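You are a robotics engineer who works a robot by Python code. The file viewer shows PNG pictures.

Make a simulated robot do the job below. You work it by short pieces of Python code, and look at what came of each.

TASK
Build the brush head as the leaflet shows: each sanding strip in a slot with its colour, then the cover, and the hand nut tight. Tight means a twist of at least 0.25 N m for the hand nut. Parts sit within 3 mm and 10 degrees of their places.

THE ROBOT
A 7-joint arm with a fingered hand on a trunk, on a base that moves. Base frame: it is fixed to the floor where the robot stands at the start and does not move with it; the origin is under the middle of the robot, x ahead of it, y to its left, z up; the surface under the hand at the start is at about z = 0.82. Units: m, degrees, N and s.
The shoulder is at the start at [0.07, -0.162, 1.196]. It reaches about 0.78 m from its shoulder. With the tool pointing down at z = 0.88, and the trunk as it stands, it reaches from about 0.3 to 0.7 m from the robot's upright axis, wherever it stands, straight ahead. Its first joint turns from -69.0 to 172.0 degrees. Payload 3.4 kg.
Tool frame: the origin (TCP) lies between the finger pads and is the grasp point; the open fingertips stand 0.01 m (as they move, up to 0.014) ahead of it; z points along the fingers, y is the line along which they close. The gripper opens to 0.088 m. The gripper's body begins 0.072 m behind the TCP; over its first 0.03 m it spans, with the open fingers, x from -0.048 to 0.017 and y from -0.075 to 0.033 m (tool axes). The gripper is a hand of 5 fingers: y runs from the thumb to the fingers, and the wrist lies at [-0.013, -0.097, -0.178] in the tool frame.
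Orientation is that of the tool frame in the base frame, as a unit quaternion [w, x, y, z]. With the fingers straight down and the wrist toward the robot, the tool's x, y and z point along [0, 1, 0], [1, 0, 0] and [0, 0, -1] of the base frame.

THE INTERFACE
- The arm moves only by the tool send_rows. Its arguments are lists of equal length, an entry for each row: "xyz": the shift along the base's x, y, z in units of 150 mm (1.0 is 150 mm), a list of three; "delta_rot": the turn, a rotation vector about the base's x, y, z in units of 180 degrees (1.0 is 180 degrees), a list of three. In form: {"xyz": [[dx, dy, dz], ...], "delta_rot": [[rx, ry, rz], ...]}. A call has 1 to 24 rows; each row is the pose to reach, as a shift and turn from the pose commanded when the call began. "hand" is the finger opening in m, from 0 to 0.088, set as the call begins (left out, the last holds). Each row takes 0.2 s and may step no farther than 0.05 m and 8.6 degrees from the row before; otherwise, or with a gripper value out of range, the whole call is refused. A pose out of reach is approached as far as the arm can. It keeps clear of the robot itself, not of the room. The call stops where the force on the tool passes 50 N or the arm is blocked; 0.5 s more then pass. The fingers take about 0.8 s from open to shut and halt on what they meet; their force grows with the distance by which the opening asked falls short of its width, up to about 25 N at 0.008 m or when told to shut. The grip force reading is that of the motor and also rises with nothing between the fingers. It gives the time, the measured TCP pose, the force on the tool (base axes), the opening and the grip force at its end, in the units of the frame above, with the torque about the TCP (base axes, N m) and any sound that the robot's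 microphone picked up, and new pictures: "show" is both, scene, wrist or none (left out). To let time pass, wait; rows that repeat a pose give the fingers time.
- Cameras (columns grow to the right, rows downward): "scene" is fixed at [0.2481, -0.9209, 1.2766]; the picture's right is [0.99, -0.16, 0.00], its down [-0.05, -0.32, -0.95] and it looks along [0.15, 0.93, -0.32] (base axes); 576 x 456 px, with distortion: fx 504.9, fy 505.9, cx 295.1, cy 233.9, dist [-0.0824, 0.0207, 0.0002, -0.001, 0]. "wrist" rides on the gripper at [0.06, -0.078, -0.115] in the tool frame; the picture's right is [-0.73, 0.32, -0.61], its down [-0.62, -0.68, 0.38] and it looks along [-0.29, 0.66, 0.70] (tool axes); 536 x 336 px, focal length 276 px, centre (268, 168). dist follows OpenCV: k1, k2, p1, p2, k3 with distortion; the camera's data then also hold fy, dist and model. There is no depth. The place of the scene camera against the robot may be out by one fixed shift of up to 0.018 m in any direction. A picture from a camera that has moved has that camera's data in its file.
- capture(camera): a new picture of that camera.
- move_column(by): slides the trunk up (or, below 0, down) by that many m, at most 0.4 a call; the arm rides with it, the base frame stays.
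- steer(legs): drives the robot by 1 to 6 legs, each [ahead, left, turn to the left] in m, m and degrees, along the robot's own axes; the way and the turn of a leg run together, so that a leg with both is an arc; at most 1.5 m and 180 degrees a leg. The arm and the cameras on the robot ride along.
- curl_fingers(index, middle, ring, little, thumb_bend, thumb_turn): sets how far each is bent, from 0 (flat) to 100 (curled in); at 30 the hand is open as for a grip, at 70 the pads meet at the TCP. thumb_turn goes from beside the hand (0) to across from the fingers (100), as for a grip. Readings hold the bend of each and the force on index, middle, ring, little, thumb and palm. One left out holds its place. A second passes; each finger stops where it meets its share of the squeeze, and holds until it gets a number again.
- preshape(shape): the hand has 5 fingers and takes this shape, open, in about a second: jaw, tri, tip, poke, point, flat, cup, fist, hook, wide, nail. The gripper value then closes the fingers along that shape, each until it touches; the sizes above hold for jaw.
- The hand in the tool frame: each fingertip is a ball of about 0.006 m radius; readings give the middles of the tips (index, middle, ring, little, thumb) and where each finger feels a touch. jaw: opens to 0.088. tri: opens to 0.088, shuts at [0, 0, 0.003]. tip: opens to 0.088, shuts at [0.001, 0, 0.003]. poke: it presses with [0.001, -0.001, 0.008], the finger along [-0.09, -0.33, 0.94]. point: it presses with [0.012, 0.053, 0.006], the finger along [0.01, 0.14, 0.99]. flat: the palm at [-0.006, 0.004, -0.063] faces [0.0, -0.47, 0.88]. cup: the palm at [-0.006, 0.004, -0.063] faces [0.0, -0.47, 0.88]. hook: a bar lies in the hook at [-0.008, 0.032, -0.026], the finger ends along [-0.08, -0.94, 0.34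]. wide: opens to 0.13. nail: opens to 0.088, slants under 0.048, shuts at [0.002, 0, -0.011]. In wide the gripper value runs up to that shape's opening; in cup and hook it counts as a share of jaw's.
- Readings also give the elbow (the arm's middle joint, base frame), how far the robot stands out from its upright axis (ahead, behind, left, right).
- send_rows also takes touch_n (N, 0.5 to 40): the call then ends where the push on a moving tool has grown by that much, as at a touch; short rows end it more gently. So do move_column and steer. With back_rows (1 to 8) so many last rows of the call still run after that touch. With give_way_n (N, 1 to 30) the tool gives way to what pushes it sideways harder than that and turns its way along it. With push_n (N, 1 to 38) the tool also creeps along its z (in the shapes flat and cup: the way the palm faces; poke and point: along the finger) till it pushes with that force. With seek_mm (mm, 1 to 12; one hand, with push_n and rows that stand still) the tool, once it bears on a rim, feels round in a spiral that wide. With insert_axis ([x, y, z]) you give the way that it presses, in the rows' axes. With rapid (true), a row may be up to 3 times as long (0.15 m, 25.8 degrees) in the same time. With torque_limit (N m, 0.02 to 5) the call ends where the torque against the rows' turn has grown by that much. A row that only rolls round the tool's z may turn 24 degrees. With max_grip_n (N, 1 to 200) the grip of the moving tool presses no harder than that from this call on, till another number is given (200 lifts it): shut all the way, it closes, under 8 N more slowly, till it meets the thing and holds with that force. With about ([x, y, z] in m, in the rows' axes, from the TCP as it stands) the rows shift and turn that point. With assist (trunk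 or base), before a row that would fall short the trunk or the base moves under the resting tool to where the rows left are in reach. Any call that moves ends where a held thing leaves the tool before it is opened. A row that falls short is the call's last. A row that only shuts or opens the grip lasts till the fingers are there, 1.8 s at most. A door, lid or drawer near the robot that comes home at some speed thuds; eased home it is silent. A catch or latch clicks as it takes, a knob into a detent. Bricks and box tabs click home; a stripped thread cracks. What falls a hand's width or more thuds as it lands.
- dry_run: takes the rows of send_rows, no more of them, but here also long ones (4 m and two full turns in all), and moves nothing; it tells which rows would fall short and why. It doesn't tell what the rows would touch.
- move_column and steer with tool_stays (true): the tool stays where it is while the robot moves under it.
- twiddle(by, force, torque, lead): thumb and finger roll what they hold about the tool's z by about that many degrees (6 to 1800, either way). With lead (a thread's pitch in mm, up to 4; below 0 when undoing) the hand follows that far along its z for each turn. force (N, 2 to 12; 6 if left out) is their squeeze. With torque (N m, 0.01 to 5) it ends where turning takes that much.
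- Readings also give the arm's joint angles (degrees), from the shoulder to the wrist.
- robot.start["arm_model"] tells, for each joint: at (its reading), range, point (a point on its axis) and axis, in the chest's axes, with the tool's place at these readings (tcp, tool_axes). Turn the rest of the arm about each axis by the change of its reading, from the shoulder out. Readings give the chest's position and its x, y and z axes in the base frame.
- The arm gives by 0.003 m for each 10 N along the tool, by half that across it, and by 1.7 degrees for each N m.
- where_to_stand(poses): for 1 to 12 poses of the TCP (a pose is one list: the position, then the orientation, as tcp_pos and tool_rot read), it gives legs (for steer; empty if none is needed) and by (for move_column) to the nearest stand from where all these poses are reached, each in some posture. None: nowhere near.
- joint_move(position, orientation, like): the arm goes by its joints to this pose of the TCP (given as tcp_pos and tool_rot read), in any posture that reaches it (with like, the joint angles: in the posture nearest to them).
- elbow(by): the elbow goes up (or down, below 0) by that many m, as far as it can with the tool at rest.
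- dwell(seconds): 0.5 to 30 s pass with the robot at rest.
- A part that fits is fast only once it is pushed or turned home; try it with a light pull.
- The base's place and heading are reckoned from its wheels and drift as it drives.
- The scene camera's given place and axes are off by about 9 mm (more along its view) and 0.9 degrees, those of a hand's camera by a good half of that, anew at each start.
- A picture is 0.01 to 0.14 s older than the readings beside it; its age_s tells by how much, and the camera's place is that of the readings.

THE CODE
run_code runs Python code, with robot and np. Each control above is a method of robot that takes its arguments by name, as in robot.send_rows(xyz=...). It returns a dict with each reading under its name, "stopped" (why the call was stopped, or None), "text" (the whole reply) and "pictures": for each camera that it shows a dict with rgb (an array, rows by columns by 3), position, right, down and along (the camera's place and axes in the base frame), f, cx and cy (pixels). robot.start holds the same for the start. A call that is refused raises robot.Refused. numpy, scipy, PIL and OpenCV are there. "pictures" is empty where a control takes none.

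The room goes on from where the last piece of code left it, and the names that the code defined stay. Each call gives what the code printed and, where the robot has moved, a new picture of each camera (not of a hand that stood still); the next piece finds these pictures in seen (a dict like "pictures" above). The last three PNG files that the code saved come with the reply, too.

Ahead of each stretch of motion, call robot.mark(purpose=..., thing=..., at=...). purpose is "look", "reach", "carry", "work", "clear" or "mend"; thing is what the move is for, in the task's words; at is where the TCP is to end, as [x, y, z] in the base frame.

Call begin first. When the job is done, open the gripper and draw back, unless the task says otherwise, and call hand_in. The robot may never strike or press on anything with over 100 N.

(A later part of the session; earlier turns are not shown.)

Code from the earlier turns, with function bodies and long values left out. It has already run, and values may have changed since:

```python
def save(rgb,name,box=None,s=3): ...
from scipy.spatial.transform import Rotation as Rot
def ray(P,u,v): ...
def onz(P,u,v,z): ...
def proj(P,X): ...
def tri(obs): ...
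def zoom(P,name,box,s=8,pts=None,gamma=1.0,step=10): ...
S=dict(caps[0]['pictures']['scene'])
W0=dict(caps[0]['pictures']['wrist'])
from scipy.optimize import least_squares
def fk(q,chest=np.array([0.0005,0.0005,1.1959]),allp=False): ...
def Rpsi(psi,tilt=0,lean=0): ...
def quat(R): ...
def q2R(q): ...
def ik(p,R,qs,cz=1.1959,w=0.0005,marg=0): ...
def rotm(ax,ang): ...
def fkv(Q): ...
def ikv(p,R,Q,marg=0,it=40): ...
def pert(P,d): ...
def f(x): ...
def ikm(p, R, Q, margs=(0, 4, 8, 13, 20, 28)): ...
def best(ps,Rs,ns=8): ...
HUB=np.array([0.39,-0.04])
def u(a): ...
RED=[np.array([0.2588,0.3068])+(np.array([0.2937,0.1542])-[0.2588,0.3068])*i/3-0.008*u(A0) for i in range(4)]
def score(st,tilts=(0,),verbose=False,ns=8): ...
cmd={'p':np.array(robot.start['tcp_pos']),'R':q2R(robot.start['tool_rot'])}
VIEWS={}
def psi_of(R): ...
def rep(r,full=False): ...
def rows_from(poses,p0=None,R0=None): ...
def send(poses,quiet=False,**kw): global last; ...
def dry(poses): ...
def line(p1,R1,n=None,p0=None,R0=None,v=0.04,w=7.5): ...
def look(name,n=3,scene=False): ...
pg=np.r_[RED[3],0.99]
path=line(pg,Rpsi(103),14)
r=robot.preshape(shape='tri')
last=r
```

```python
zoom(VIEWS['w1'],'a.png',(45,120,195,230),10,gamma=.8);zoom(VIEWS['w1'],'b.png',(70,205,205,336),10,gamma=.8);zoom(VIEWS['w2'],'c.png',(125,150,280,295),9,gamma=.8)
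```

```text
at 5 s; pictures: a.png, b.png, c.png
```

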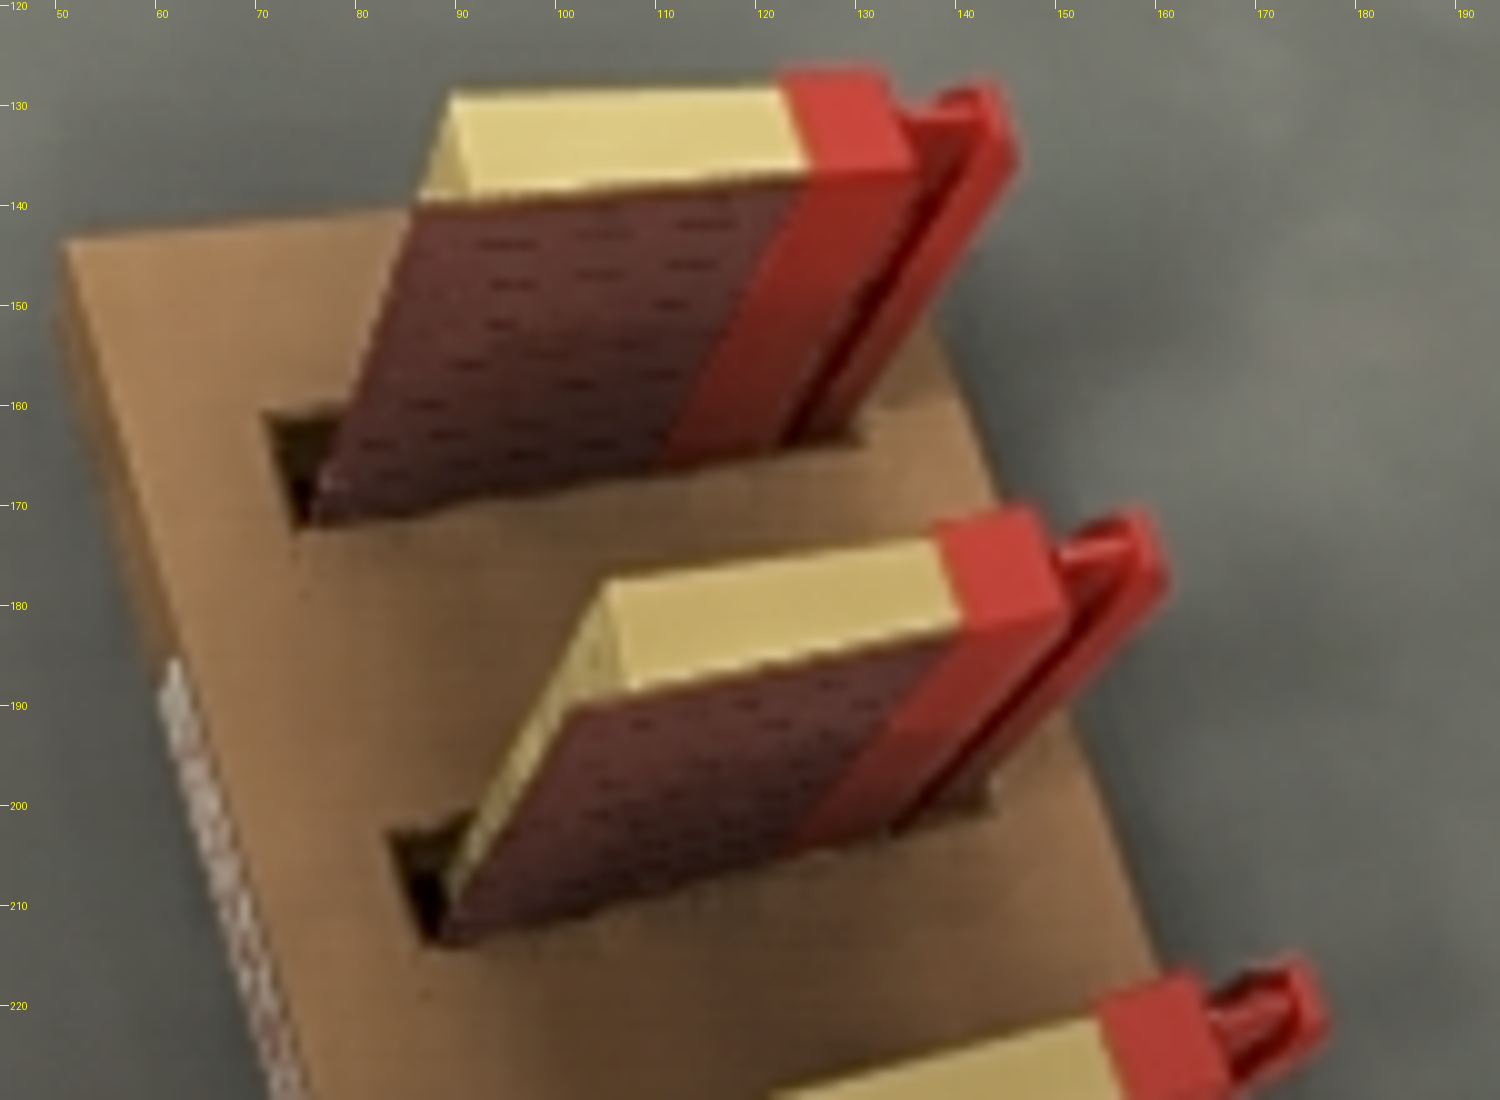

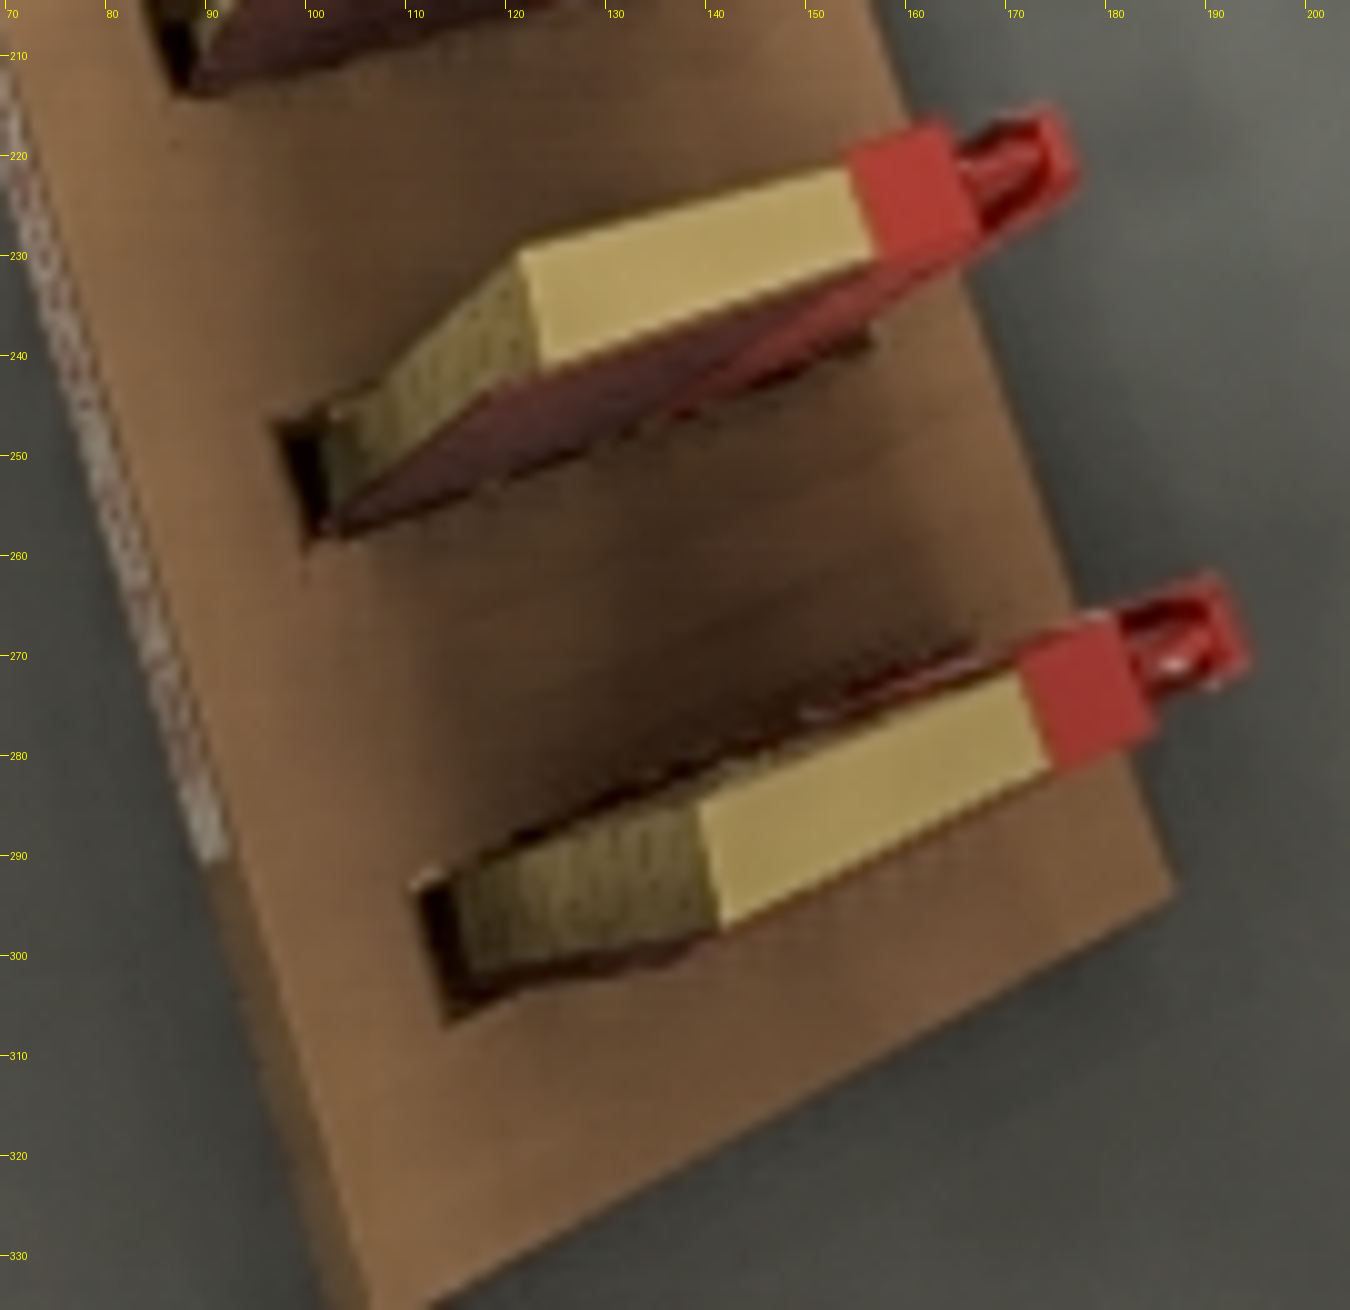

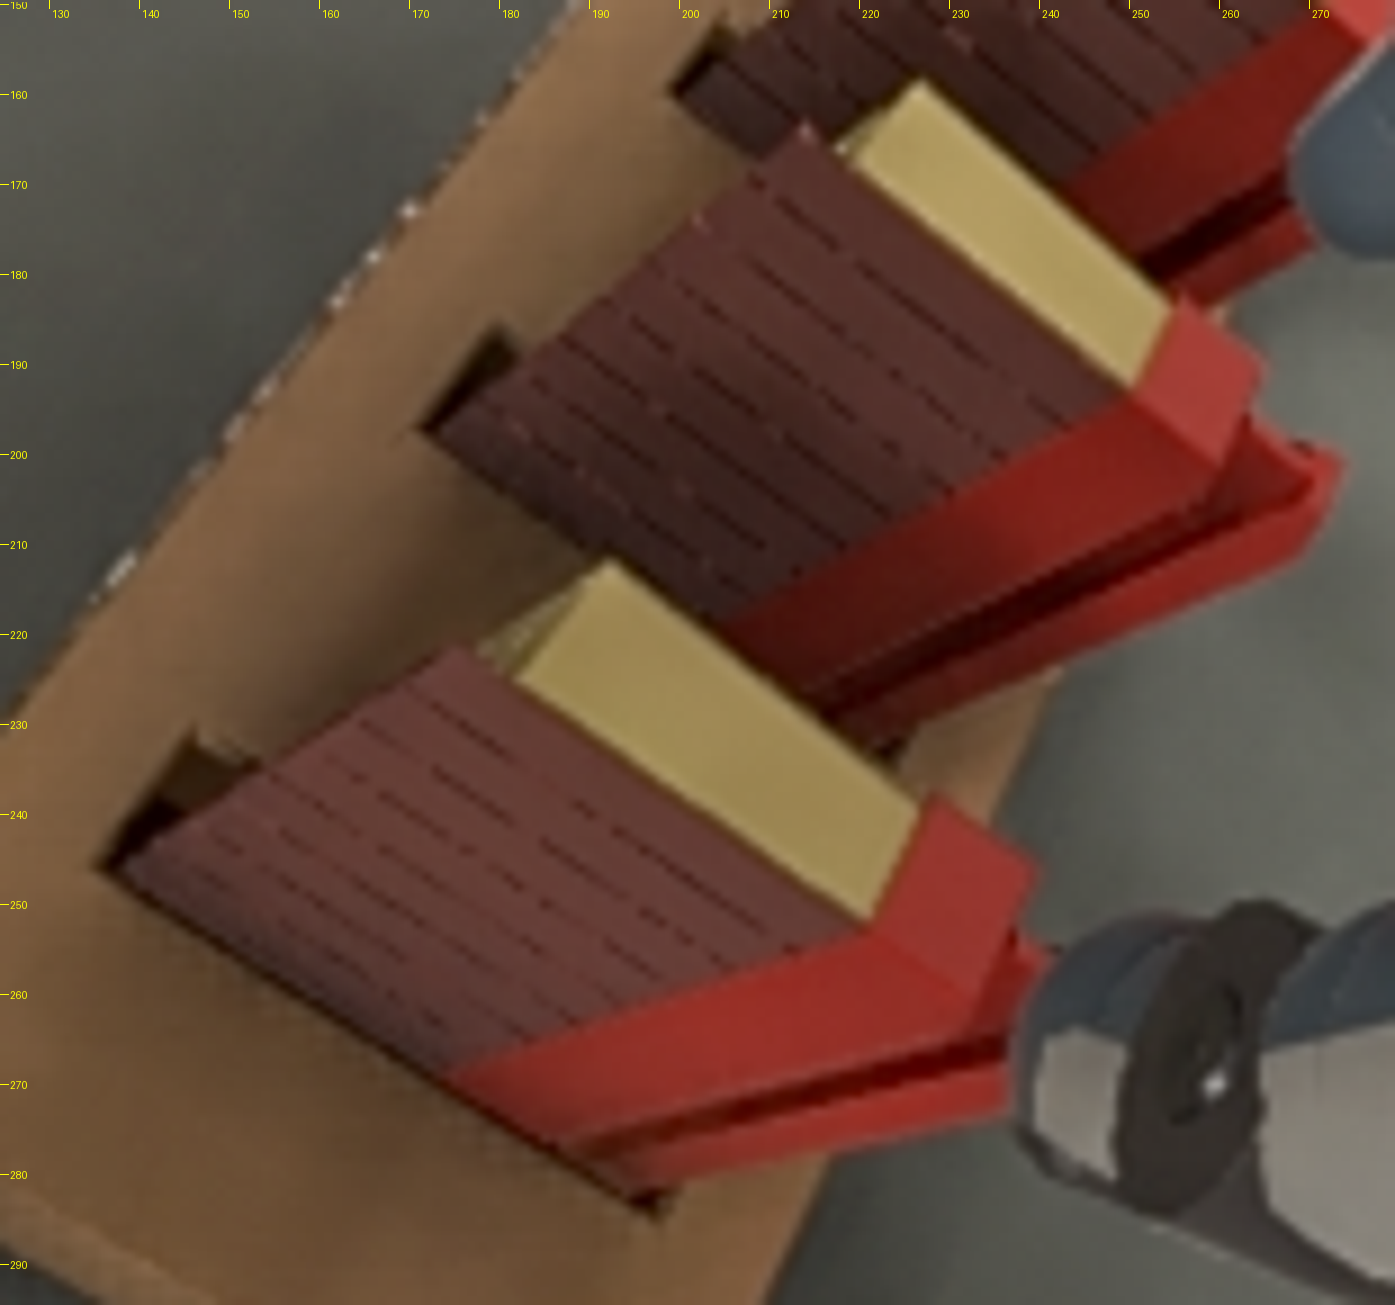

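```python
from scipy.ndimage import map_coordinates, gaussian_filter
def z2p(pts,box,s): return np.array(pts,float)/s-0.5+np.array(box[:2])
def samp(img,pts):
    return np.stack([map_coordinates(img[...,c].astype(float),[pts[...,1],pts[...,0]],order=1,mode='nearest') for c in range(3)],-1)
def edge_pts(img,a,b,rng_=2.0,n=None,trim=0.15):
    a=np.array(a);b=np.array(b);L=np.linalg.norm(b-a);t=(b-a)/L;nn=np.array([-t[1],t[0]])
    n=n or max(4,int(L*(1-2*trim)));ss=np.linspace(trim,1-trim,n);ds=np.arange(-rng_,rng_+.01,.25)
    P=a+ss[:,None,None]*(b-a)+ds[None,:,None]*nn;I=samp(img,P)
    c0=I[:,:2].mean(1);c1=I[:,-2:].mean(1);d=c1-c0
    al=np.einsum('ijc,ic->ij',I-c0[:,None],d)/((d*d).sum(1)[:,None]+1e-6)
    off=rng_-np.trapezoid(np.clip(al,0,1),ds,axis=1)
    return a+ss[:,None]*(b-a)+off[:,None]*nn,np.linalg.norm(d,axis=1)
def refine_poly(img,poly,it=2):
    poly=np.array(poly,float)
    for _ in range(it):
        Ls=[]
        for i in range(len(poly)):
            a,b=poly[i],poly[(i+1)%len(poly)];pts,w=edge_pts(img,a,b,trim=0.2)
            c=pts.mean(0);t=(b-a)/np.linalg.norm(b-a)
            if np.linalg.norm(b-a)>14: t=np.linalg.svd(pts-c)[2][0]
            Ls.append(np.cross(np.r_[c,1],np.r_[c+t,1]))
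        poly=np.array([(lambda x:x[:2]/x[2])(np.cross(Ls[i-1],Ls[i])) for i in range(len(poly))])
    return poly
OBS={}
def addq(view,name,pts,box,s):
    q=z2p(pts,box,s);q2=refine_poly(VIEWS[view]['rgb'],q);print(view,name,np.abs(q2-q).max().round(2))
    for k,p in zip(('oL','oR','iR','iL'),q2): OBS[view,name+k]=p
addq('w0','r1',[(73,491),(155,520),(297,313),(228,289)],(0,205),8)
addq('w0','r2',[(481,597),(555,622),(670,423),(607,402)],(0,205),8)
addq('w0','r3',[(847,685),(912,710),(997,519),(940,502)],(0,205),8)
addq('w0','r4',[(1166,768),(1221,792),(1288,600),(1233,588)],(0,205),8)
addq('w1','r1',[(451,93),(472,199),(810,170),(782,87)],(45,120),10)
addq('w1','r2',[(606,580),(628,692),(963,625),(935,538)],(45,120),10)
addq('w1','r3',[(520,250),(541,371),(875,258),(848,166)],(70,205),10)
addq('w1','r4',[(698,803),(722,930),(1050,765),(1020,671)],(70,205),10)
addq('w2','r3',[(922,79),(853,167),(1131,389),(1174,305)],(125,150),9)
addq('w2','r4',[(608,559),(514,680),(870,922),(922,806)],(125,150),9)
addq('w2','r2',[(754,362),(736,379),(817,449),(828,428)],(0,0),3)
addq('w2','r1',[(811,273),(798,287),(866,352),(874,335)],(0,0),3)
zoom(VIEWS['w2'],'a.png',(80,80,320,336),6,gamma=.8,pts=[p for (v,k),p in OBS.items() if v=='w2'])
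zoom(VIEWS['w2'],'b.png',(350,260,410,320),12,gamma=.6)
zoom(VIEWS['w1'],'c.png',(250,50,340,220),8,gamma=.7)
for k in ('w0','w1','w2'):
    P=VIEWS[k];print(P['tR'].T@(P['position']-P['tp']),(P['tR'].T@np.c_[P['right'],P['down'],P['along']]).T.ravel())
```

```text
w0 r1 0.82
w0 r2 0.81
w0 r3 1.0
w0 r4 0.66
w1 r1 0.63
w1 r2 0.24
w1 r3 0.15
w1 r4 0.69
w2 r3 0.8
w2 r4 1.01
w2 r2 0.66
w2 r1 0.44
[ 0.0604 -0.0784 -0.1133] [-0.7271  0.3223 -0.6063 -0.6218 -0.6833  0.3826 -0.2909  0.6551  0.6973]
[ 0.0592 -0.0788 -0.115 ] [-0.7261  0.3224 -0.6073 -0.6242 -0.6796  0.3856 -0.2884  0.659   0.6946]
[ 0.0592 -0.0784 -0.1129] [-0.726   0.3225 -0.6074 -0.623  -0.6828  0.3819 -0.2917  0.6555  0.6966]
at 5 s; pictures: a.png, b.png, c.png
```

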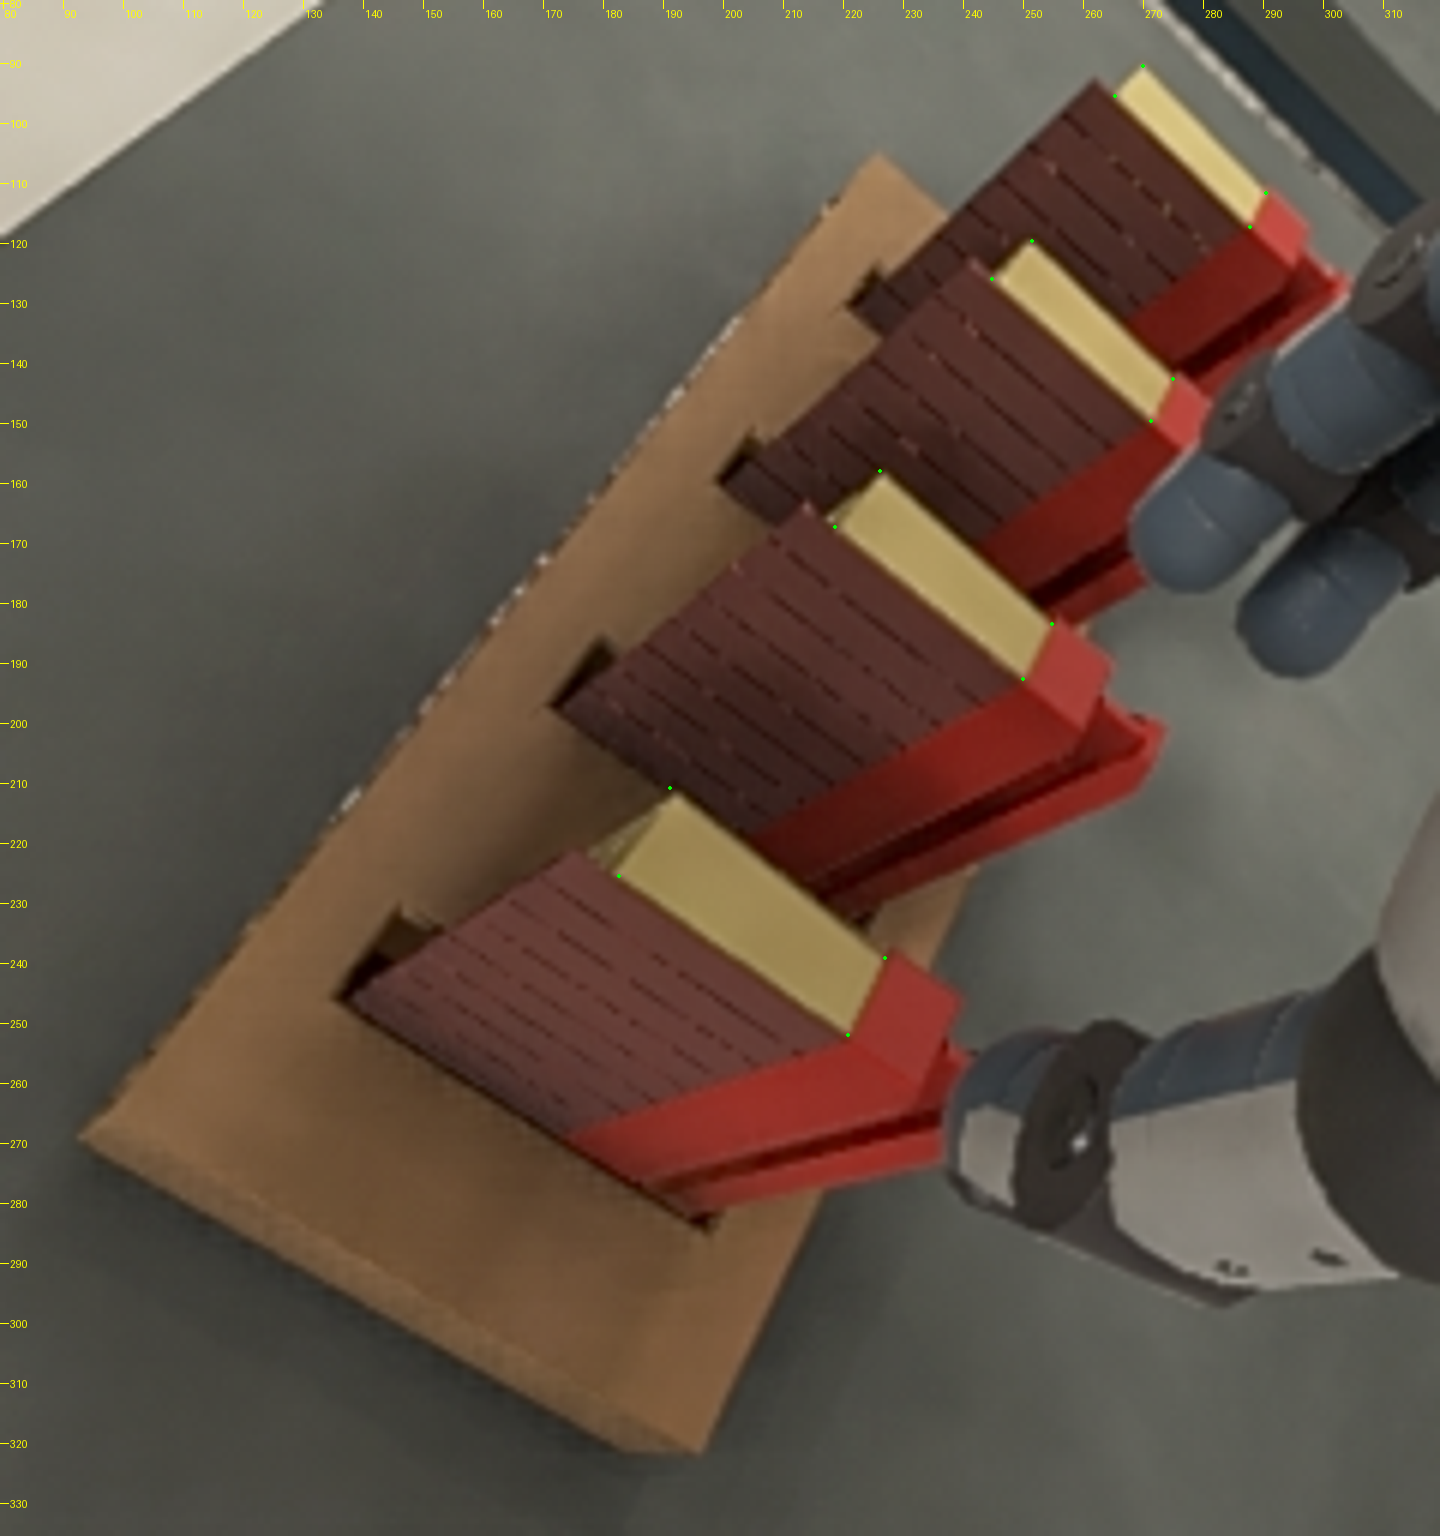

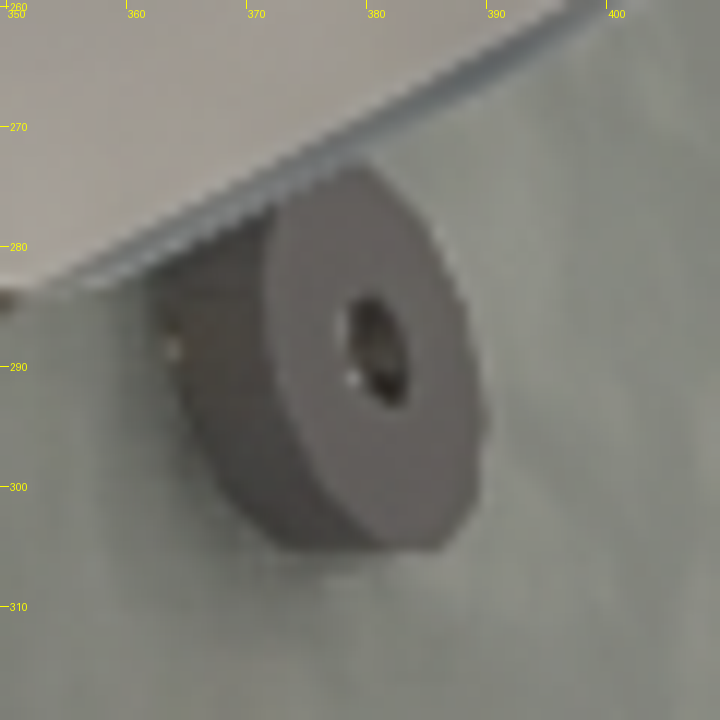

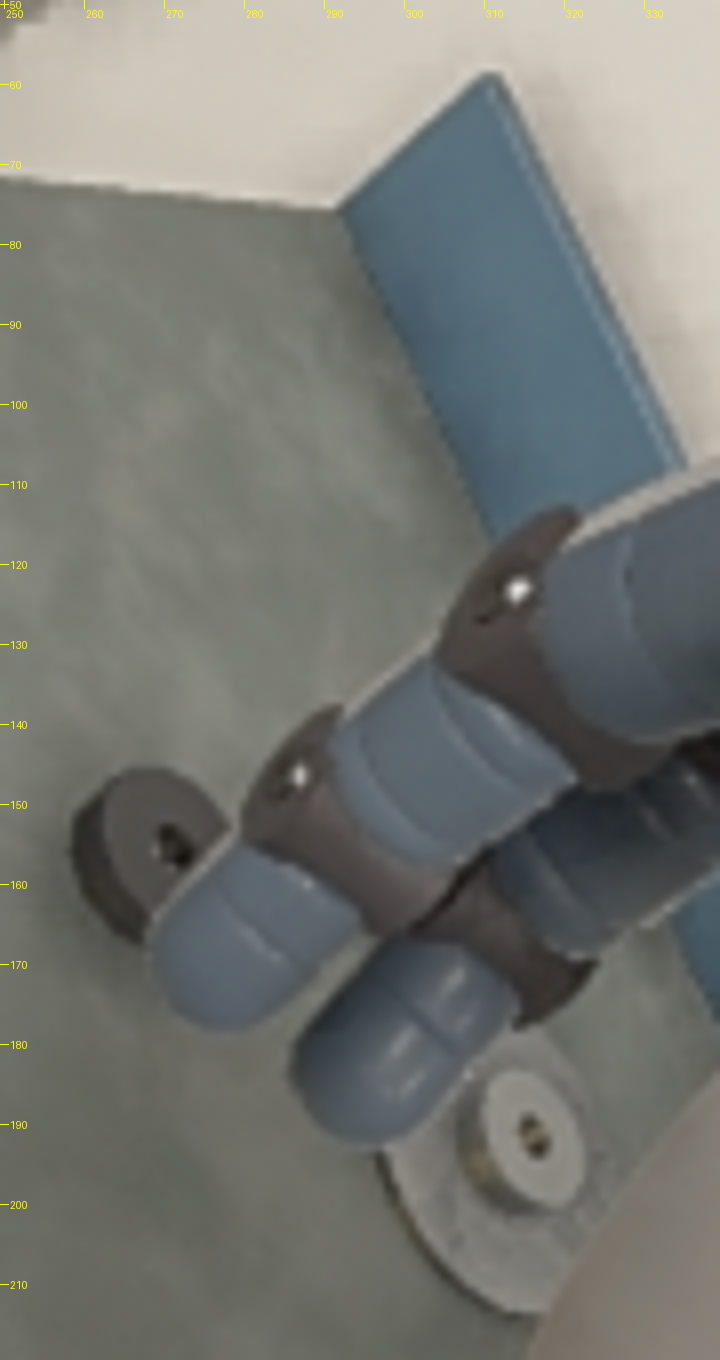

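```python
VIEWS['S']=S
for v,k,p in [('w0','nut',(140.2,121.5)),('w1','nut',(271,155.7)),('w2','nut',(380.8,288.8)),('S','nut',(322.2,220.9)),
 ('w0','cover',(195.4,117.7)),('w1','cover',(316.2,191.5)),
 ('w0','rackA',(148.3,323.5)),('w2','rackA',(93,268)),('S','rackA',(214.5,254.5)),
 ('w0','rackB',(168.5,265.7)),('w1','rackB',(187.1,293.3)),('w2','rackB',(196.6,321.5)),('S','rackB',(252.3,250)),
 ('w1','rackC',(50.8,143.5)),('w2','rackC',(226,104.7)),('S','rackC',(195,226)),
 ('w0','sc1',(217,310.5)),('S','sc1',(248.8,279.3)),('w0','sc2',(266.5,324)),('S','sc2',(267.3,305.2)),
 ('w0','pl1',(208.5,316.5)),('S','pl1',(240.5,279)),('w0','pl2',(270,332.5)),('S','pl2',(263,311))]: OBS[v,k]=np.array(p)
CN_p=np.array([0.0598,-0.0785,-0.1140]);CN_R=Rot.from_matrix(np.array([[-0.7264,0.3224,-0.607],[-0.623,-0.682,0.3834],[-0.2903,0.6565,0.6962]]).T).as_matrix()
def camR(P): return Rot.from_matrix(np.c_[P['right'],P['down'],P['along']]).as_matrix()
def mkcam(P,he,d=np.zeros(6),src='cam'):
    if src=='cam': Rc=camR(P);pc=np.array(P['position'])
    else: Rc=P['tR']@CN_R;pc=P['tp']+P['tR']@CN_p
    Rt=Rc@CN_R.T;pt=pc-Rt@CN_p
    pt=pt+d[:3];Rt=Rot.from_rotvec(d[3:]).as_matrix()@Rt
    pc=pt+Rt@(CN_p+he[:3]);Rc=Rt@Rot.from_rotvec(he[3:6]).as_matrix()@CN_R
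    return dict(position=pc,right=Rc[:,0],down=Rc[:,1],along=Rc[:,2],f=P['f']*(1+he[6]),cx=P['cx']+he[7],cy=P['cy']+he[8],rgb=P['rgb'],tp=pt,tR=Rt)
def BA(src='cam',sp=0.0005,sr=0.001,verbose=True):
    vs=sorted({v for v,k in OBS if v!='S'});ks=[k for k in sorted({k for v,k in OBS}) if sum((v,k) in OBS for v in vs+['S'])>1]
    X0=np.array([tri([(VIEWS[v],*OBS[v,k]) for v in vs+['S'] if (v,k) in OBS])[0] for k in ks])
    idx={v:[i for i,k in enumerate(ks) if (v,k) in OBS] for v in vs+['S']};ob={v:np.array([OBS[v,ks[i]] for i in idx[v]]) for v in idx}
    def un(x): return x[:9],x[9:15],x[15:15+6*len(vs)].reshape(-1,6),x[15+6*len(vs):].reshape(-1,3)
    def f(x):
        he,s,D,X=un(x);r=[]
        for v,d in zip(vs,D): r.append((proj(mkcam(VIEWS[v],he,d,src),X[idx[v]])-ob[v]).ravel()/0.4)
        r.append((proj(pert(S,s),X[idx['S']])-ob['S']).ravel()/0.5)
        r+=[he/np.r_[[.003]*3,[.006]*3,.003,.5,.5],s/np.r_[[.012]*3,[.01]*3],(D/np.r_[[sp]*3,[sr]*3]).ravel()]
        return np.concatenate(r)
    r=least_squares(f,np.r_[np.zeros(15+6*len(vs)),X0.ravel()],loss='soft_l1',x_scale='jac');he,s,D,X=un(r.x)
    if verbose:
        sd=np.sqrt(np.diag(np.linalg.inv(r.jac.T@r.jac)))
        print(src,'cost',r.cost,'n',len(r.fun)-len(r.x),'\nhe',he,'\nsd',sd[:9],'\ns',s);print(D)
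    return he,s,dict(zip(vs,D)),dict(zip(ks,X))
BA('tcp');HE,SP,DV,X=BA('cam')
for k in X: print(k,X[k])
print('tips',proj(mkcam(VIEWS['w2'],HE,DV['w2']),VIEWS['w2']['tp']+np.array(VIEWS['w2']['tips'])@VIEWS['w2']['tR'].T))
```

```text
tcp cost 24.97494321164411 n 69 
he [-0.0008  0.0015 -0.0001  0.0045 -0.0063  0.0064 -0.0007  0.1776 -0.0577] 
sd [0.0013 0.0016 0.003  0.0037 0.0039 0.0074 0.0029 0.5066 0.4818] 
s [ 0.0184 -0.0203 -0.0022 -0.0093 -0.0027  0.0045]
[[-0.0001  0.0001 -0.0003 -0.0001  0.0005 -0.0003]
 [ 0.0002 -0.0001  0.0013  0.0004 -0.0005  0.0002]
 [-0.0001  0.     -0.0002 -0.0002 -0.      0.    ]]
cam cost 21.157869349609456 n 69 
he [-0.0006  0.0017 -0.0002  0.0035 -0.0065  0.0051 -0.0003  0.1373  0.0002] 
sd [0.0013 0.0014 0.003  0.0035 0.0038 0.0068 0.0028 0.49   0.472 ] 
s [ 0.0185 -0.0212 -0.0027 -0.0093 -0.0048  0.0049]
[[ 0.0001  0.0001 -0.      0.      0.0002  0.0001]
 [-0.     -0.0003 -0.      0.     -0.0001 -0.0005]
 [-0.0001  0.0002  0.0001 -0.     -0.0001  0.0003]]
cover [0.6483 0.2554 0.8509]
nut [0.5422 0.3308 0.8528]
pl1 [0.3051 0.0096 0.8417]
pl2 [ 0.3371 -0.1333  0.841 ]
r1iL [0.2588 0.3052 0.9364]
r1iR [0.261  0.2958 0.936 ]
r1oL [0.2292 0.3    0.9362]
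r1oR [0.2306 0.2889 0.9361]
r2iL [0.2701 0.255  0.9365]
r2iR [0.2721 0.2454 0.9363]
r2oL [0.2406 0.2501 0.9363]
r2oR [0.2419 0.2386 0.9364]
r3iL [0.2813 0.2044 0.9371]
r3iR [0.2833 0.195  0.9368]
r3oL [0.2518 0.1993 0.9369]
r3oR [0.2533 0.1883 0.9366]
r4iL [0.2923 0.1542 0.9374]
r4iR [0.2947 0.1452 0.9368]
r4oL [0.2628 0.149  0.9378]
r4oR [0.2649 0.1383 0.9369]
rackA [0.2512 0.1054 0.8574]
rackB [0.3381 0.128  0.8594]
rackC [0.2036 0.3203 0.858 ]
sc1 [ 0.3206 -0.0003  0.8443]
sc2 [ 0.3467 -0.1169  0.8436]
tips [[269.4827 175.3175]
 [283.8049 187.4055]
 [361.2851 230.4666]
 [386.9912 242.0661]
 [241.6061 269.6165]]
at 5 s; pictures: none, as the robot has not moved
```

```python
print(VIEWS['w1']['tips'],VIEWS['w2']['tips'])
TIPOBS=[]
for v in ('w1','w2'):
    TIPOBS+=[(np.array(VIEWS[v]['tips'][0]),(277.7,168.7)),(np.array(VIEWS[v]['tips'][1]),(295.2,183.0))]
def toolcam(he):
    Rc=Rot.from_rotvec(he[3:6]).as_matrix()@CN_R
    return dict(position=CN_p+he[:3],right=Rc[:,0],down=Rc[:,1],along=Rc[:,2],f=275.6*(1+he[6]),cx=268+he[7],cy=168+he[8])
def BA(src='cam',sp=0.0003,sr=0.0006,verbose=True,st=2.0):
    vs=sorted({v for v,k in OBS if v!='S'});ks=[k for k in sorted({k for v,k in OBS}) if sum((v,k) in OBS for v in vs+['S'])>1]
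    X0=np.array([tri([(VIEWS[v],*OBS[v,k]) for v in vs+['S'] if (v,k) in OBS])[0] for k in ks])
    idx={v:[i for i,k in enumerate(ks) if (v,k) in OBS] for v in vs+['S']};ob={v:np.array([OBS[v,ks[i]] for i in idx[v]]) for v in idx}
    vs=[v for v in vs if idx[v]]
    def un(x): return x[:9],x[9:15],x[15:15+6*len(vs)].reshape(-1,6),x[15+6*len(vs):].reshape(-1,3)
    def f(x):
        he,s,D,X=un(x);r=[]
        for v,d in zip(vs,D): r.append((proj(mkcam(VIEWS[v],he,d,src),X[idx[v]])-ob[v]).ravel()/0.4)
        r.append((proj(pert(S,s),X[idx['S']])-ob['S']).ravel()/0.5)
        r.append((proj(toolcam(he),[a for a,b in TIPOBS])-[b for a,b in TIPOBS]).ravel()/st)
        r+=[he/np.r_[[.004]*3,[.006]*3,.003,.5,.5],s/np.r_[[.012]*3,[.01]*3],(D/np.r_[[sp]*3,[sr]*3]).ravel()]
        return np.concatenate(r)
    r=least_squares(f,np.r_[np.zeros(15+6*len(vs)),X0.ravel()],loss='soft_l1',x_scale='jac');he,s,D,X=un(r.x)
    if verbose:
        sd=np.sqrt(np.diag(np.linalg.inv(r.jac.T@r.jac)))
        print(src,'cost',r.cost,'n',len(r.fun)-len(r.x),'\nhe',he,'\nsd',sd[:9],'\ns',s);print(D)
        print('tip res',(proj(toolcam(he),[a for a,b in TIPOBS])-[b for a,b in TIPOBS]).ravel())
    return he,s,dict(zip(vs,D)),dict(zip(ks,X))
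HE,SP,DV,X=BA()
for k in ('r4iL','r4iR','r4oL','r4oR','pl1','nut','rackA','rackB','rackC'): print(k,X[k])
C=mkcam(VIEWS['w2'],HE,DV['w2']);print(C['tp'],cmd['p'])
zt=np.mean([X[k][2] for k in X if k[0]=='r' and k[1] in '1234'])
# strip frame of r3 from w2 and w1
def sframe(n):
    i=(X[n+'iL']+X[n+'iR'])/2;o=(X[n+'oL']+X[n+'oR'])/2;return i,o
for n in ('r1','r2','r3','r4'):
    i,o=sframe(n);print(n,i,np.degrees(np.arctan2(*(i-o)[1::-1])),np.linalg.norm(i-o),np.linalg.norm(X[n+'iL']-X[n+'iR']),np.linalg.norm(X[n+'oL']-X[n+'oR']))
i,o=sframe('r3');ex=np.r_[u(12.7),0];ey=np.r_[u(102.7),0];F=np.c_[ex,ey,[0,0,1]]
for nm,p in dict(hL=(1184,295),hL2=(1268,371),hR2=(1215,462),hR=(1129,392),neck=(1255,418),foot1=(1343,460),foot2=(1312,497),cloth=(806,125)).items():
    print(nm,F.T@(onz(C,*z2p(p,(125,150),9),i[2])-i)*1000)
C1=mkcam(VIEWS['w1'],HE,DV['w1']);i,o=sframe('r4')
for nm,p in dict(hL=(1016,657),hL2=(1113,613),hR2=(1160,722),hR=(1057,773),foot1=(1212,572),foot2=(1252,667),foot3=(1208,620),foot4=(1222,660)).items():
    print(nm,F.T@(onz(C1,*z2p(p,(70,205),10),i[2])-i)*1000)
```

```text
[[0.0061, 0.0278, 0.0025], [-0.0063, 0.0284, 0.0031], [-0.021, -0.0063, -0.0463], [-0.0307, -0.0071, -0.0519], [-0.0007, -0.0291, 0.0023]] [[0.0061, 0.0278, 0.0025], [-0.0063, 0.0284, 0.0031], [-0.021, -0.0063, -0.0463], [-0.0307, -0.0071, -0.0519], [-0.0007, -0.0291, 0.0023]]
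cam cost 24.983348087079598 n 77 
he [-0.0013  0.0017  0.0096  0.0032 -0.0052  0.0044 -0.0005  0.2079 -0.0296] 
sd [0.0012 0.0013 0.0014 0.0029 0.0035 0.0065 0.0028 0.502  0.471 ] 
s [ 0.0187 -0.0223 -0.0074 -0.0129 -0.0037  0.0046]
[[ 0.0001  0.0001 -0.      0.0001  0.      0.0001]
 [ 0.     -0.0002 -0.     -0.0001 -0.0001 -0.0002]
 [-0.0001  0.0001  0.      0.     -0.      0.0001]]
tip res [ 1.6192  1.5093 -1.2815 -0.1211  1.6192  1.5093 -1.2815 -0.1211]
r4iL [0.2926 0.1543 0.9275]
r4iR [0.295  0.1453 0.927 ]
r4oL [0.2631 0.149  0.928 ]
r4oR [0.2652 0.1384 0.9271]
pl1 [0.3053 0.01   0.8321]
nut [0.543  0.3316 0.842 ]
rackA [0.2514 0.1054 0.8474]
rackB [0.3384 0.1281 0.8493]
rackC [0.2036 0.3206 0.8479]
[0.2881 0.1523 0.984 ] [0.285 0.152 0.985]
r1 [0.26   0.3006 0.9264] 11.475738771204 0.030609512041741192 0.00965734399726864 0.011158292411087007
r2 [0.2713 0.2503 0.9265] 11.158406452237807 0.03045385925243746 0.009789253306370213 0.011579535446336957
r3 [0.2826 0.1998 0.9271] 11.249178352642359 0.030368114703947624 0.009605679620726844 0.011140095042307062
r4 [0.2938 0.1498 0.9272] 11.633586953460092 0.0302647170850453 0.009354177988480351 0.010894561575134848
hL [0.5461 6.6445 0.    ]
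hL2 [10.9282  6.0907  0.    ]
hR2 [ 9.9108 -5.3066  0.    ]
hR [-0.0171 -5.257   0.    ]
neck [11.6498  1.102   0.    ]
foot1 [21.2287  3.723   0.    ]
foot2 [19.7913 -1.662   0.    ]
cloth [-35.2051  -4.7657   0.    ]
hL [0.3811 5.8388 0.    ]
hL2 [10.5224  5.8032  0.    ]
hR2 [11.3949 -5.6214  0.    ]
hR [ 0.5385 -5.6252  0.    ]
foot1 [21.3178  5.4118  0.    ]
foot2 [21.9632 -4.7827  0.    ]
foot3 [19.2919  1.2743  0.    ]
foot4 [19.2916 -2.8673  0.    ]
at 5 s; pictures: none, as the robot has not moved
```

```python
S1=pert(S,SP)
def tw(C,pts): return C['tp']+np.atleast_2d(pts)@C['tR'].T
C=mkcam(VIEWS['w1'],HE,DV['w1'])
zoom(VIEWS['w1s'],'a.png',(190,60,270,150),12,pts=proj(S1,tw(C,VIEWS['w1']['tips'])),gamma=.7)
C=mkcam(VIEWS['w2'],HE,DV['w2'])
zoom(VIEWS['w2s'],'b.png',(190,130,270,230),12,pts=proj(S1,tw(C,VIEWS['w2']['tips'])),gamma=.7)
for v in ('w0','w1','w2'): print(mkcam(VIEWS[v],HE)['tp'],VIEWS[v]['tp'])
print(fk(last['joint angles'])[0],last['chest position'],last['chest axes'])
```

```text
[0.2741 0.1907 1.2501] [0.2742 0.1902 1.2509]
[0.2833 0.1655 1.1003] [0.2829 0.1656 1.0992]
[0.2882 0.1523 0.984 ] [0.2874 0.1521 0.9851]
[0.287  0.1531 0.9854] [-0.0005, -0.0009, 1.1956] [[1.0, 0.0, -0.0006], [0.0, 1.0, 0.0006], [0.0006, -0.0006, 1.0]]
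at 5 s; pictures: a.png, b.png
```

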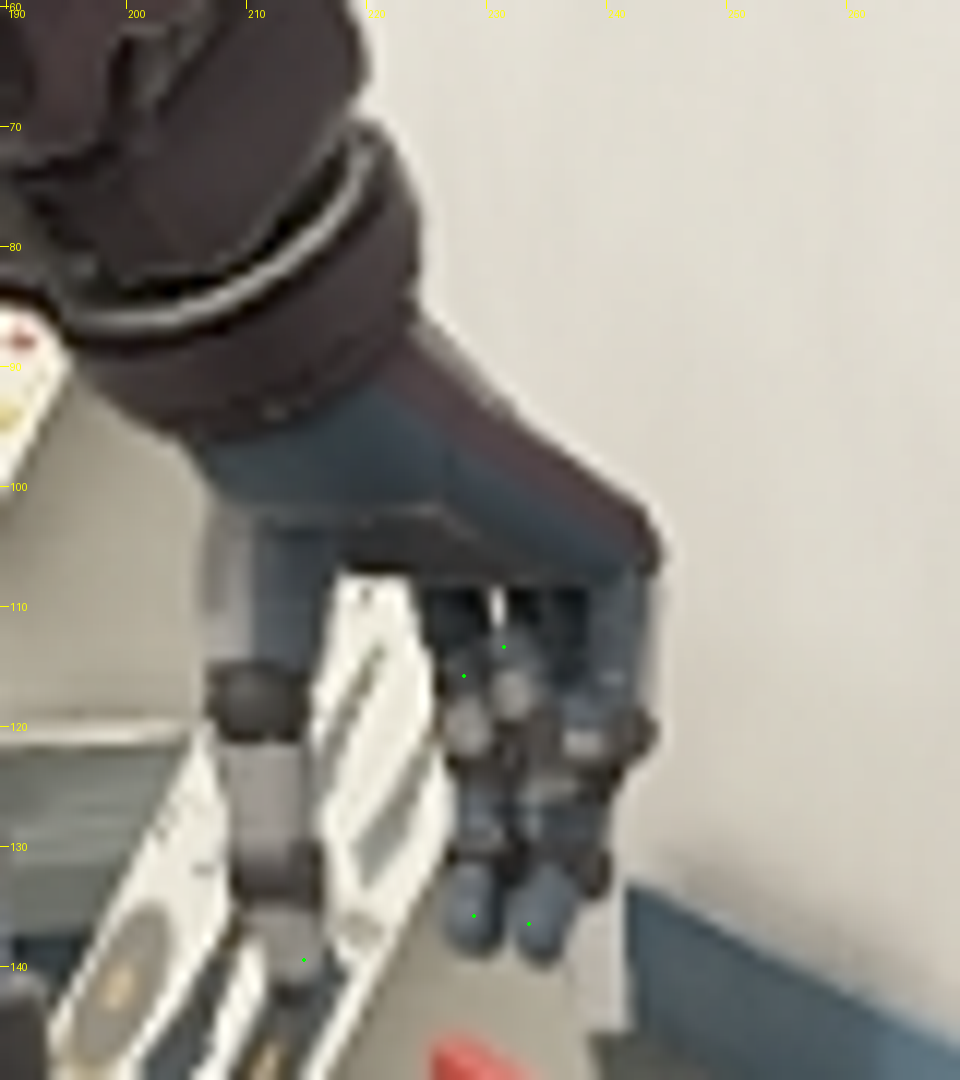

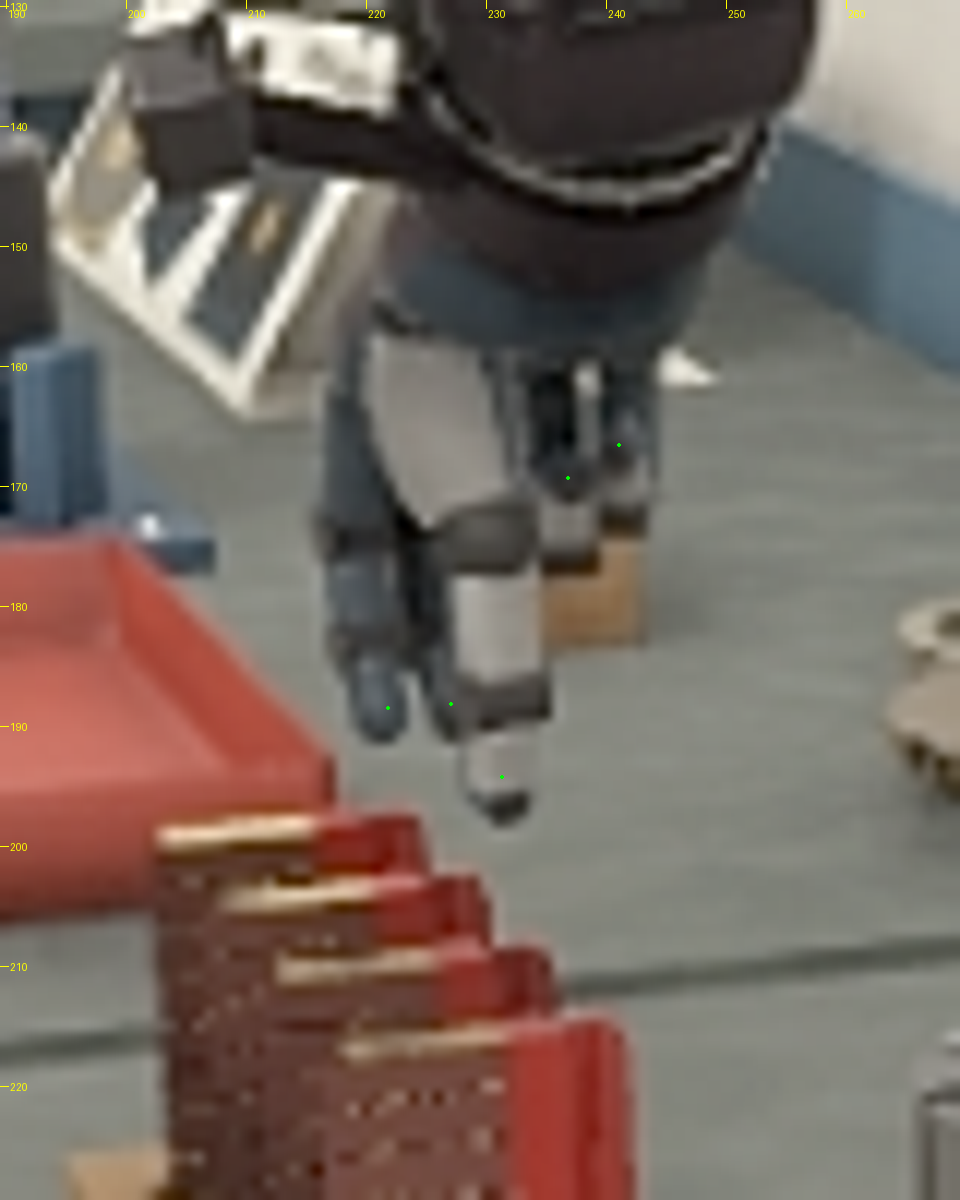

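```python
def CAM(v): return mkcam(VIEWS[v],HE,DV.get(v,np.zeros(6)))
def sync(v):
    C=CAM(v);print('actual-cmd mm',((C['tp']-cmd['p'])*1000).round(1),'deg',np.degrees(Rot.from_matrix(C['tR']@cmd['R'].T).as_rotvec()).round(2))
    cmd['p']=C['tp'].copy();cmd['R']=C['tR'].copy()
sync('w2')
A0=12.6;ex=np.r_[u(A0),0]
REDP={n:sframe(n)[0] for n in ('r1','r2','r3','r4')}
g=REDP['r4']-0.012*ex;g[2]=0.911;print(g)
robot.mark(purpose='reach',thing='red sanding strip',at=g.tolist())
R=Rpsi(A0+90)
send([(g+[0,0,dz],R) for dz in (0.05,0.027,0.01,0)],hand=0.032)
look('w3');sync('w3')
zoom(VIEWS['w3'],'a.png',(130,130,330,336),6,gamma=.8,pts=proj(CAM('w3'),[X['r4'+k] for k in ('oL','oR','iL','iR')]))
```

```text
actual-cmd mm [ 3.1  0.3 -1. ] deg [-0.06  0.03  0.05]
[0.2821 0.1472 0.911 ]
t 6.9 stop None p [0.2788, 0.1441, 0.9118] psi 102.4 z [-0.002 -0.    -1.   ] F [-0.5, 0.2, -1.2] T [0.0, 0.01, 0.02] w 0.0319 g 0.0 ff [0.1, 0.0, 0.0, 0.0, 0.0, 0.0] q [100.1, 3.2, -122.7, 118.8, -116.6, 21.9, -151.7]
actual-cmd mm [-3.1 -2.  -0.3] deg [ 0.04  0.11 -0.07]
at 7 s; pictures: scene, wrist, a.png
```

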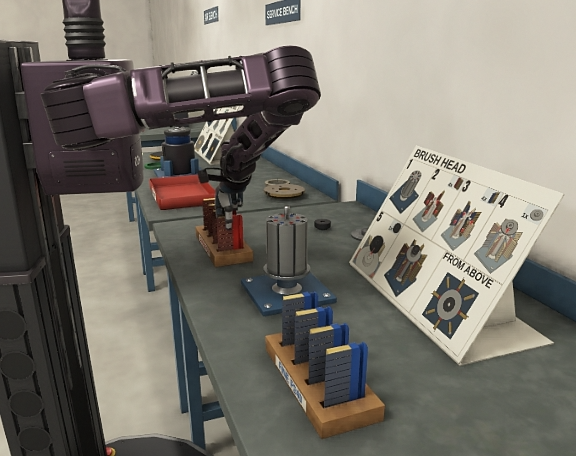

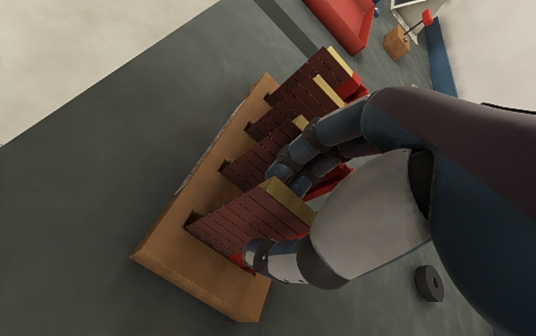

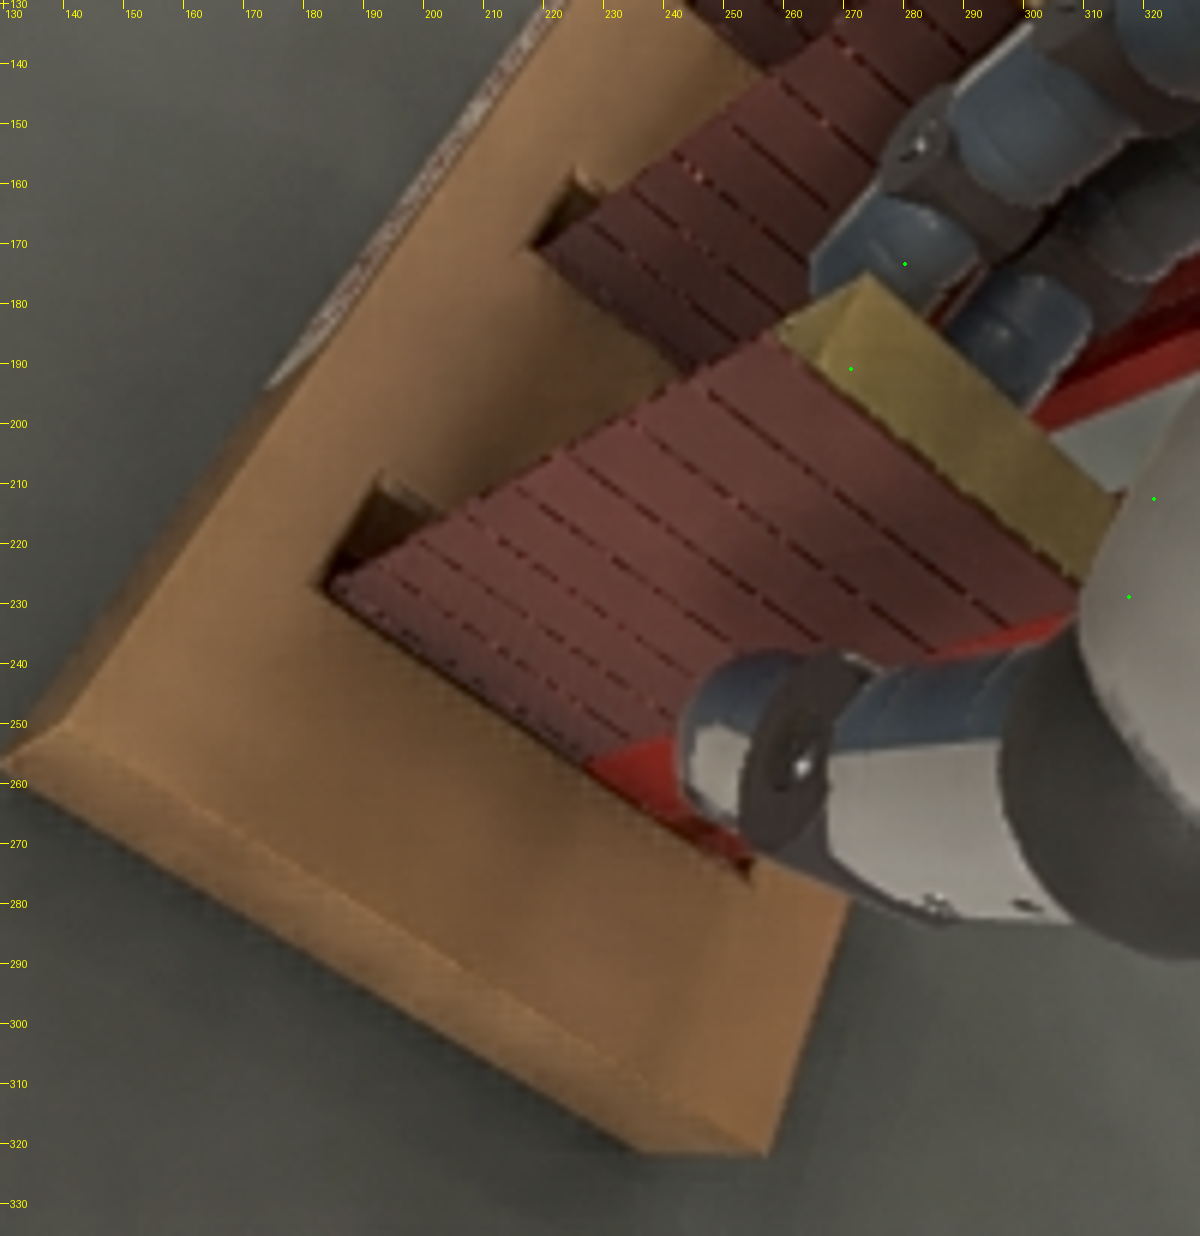

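```python
zoom(VIEWS['w3'],'a.png',(250,35,370,150),10,gamma=.8,pts=proj(CAM('w3'),[X[n+k] for k in ('oL','oR','iL','iR') for n in('r1','r2','r3')]+[X['rackC']]))
zoom(VIEWS['w3'],'b.png',(400,255,460,310),12,gamma=.6,pts=proj(CAM('w3'),[X['nut']]))
zoom(VIEWS['w3'],'c.png',(245,160,330,245),12,gamma=.7)
print(proj(CAM('w3'),[X['rackA'],X['rackB']]))
```

```text
[[139.1737 254.1417]
 [262.0075 321.9984]]
at 7 s; pictures: a.png, b.png, c.png
```

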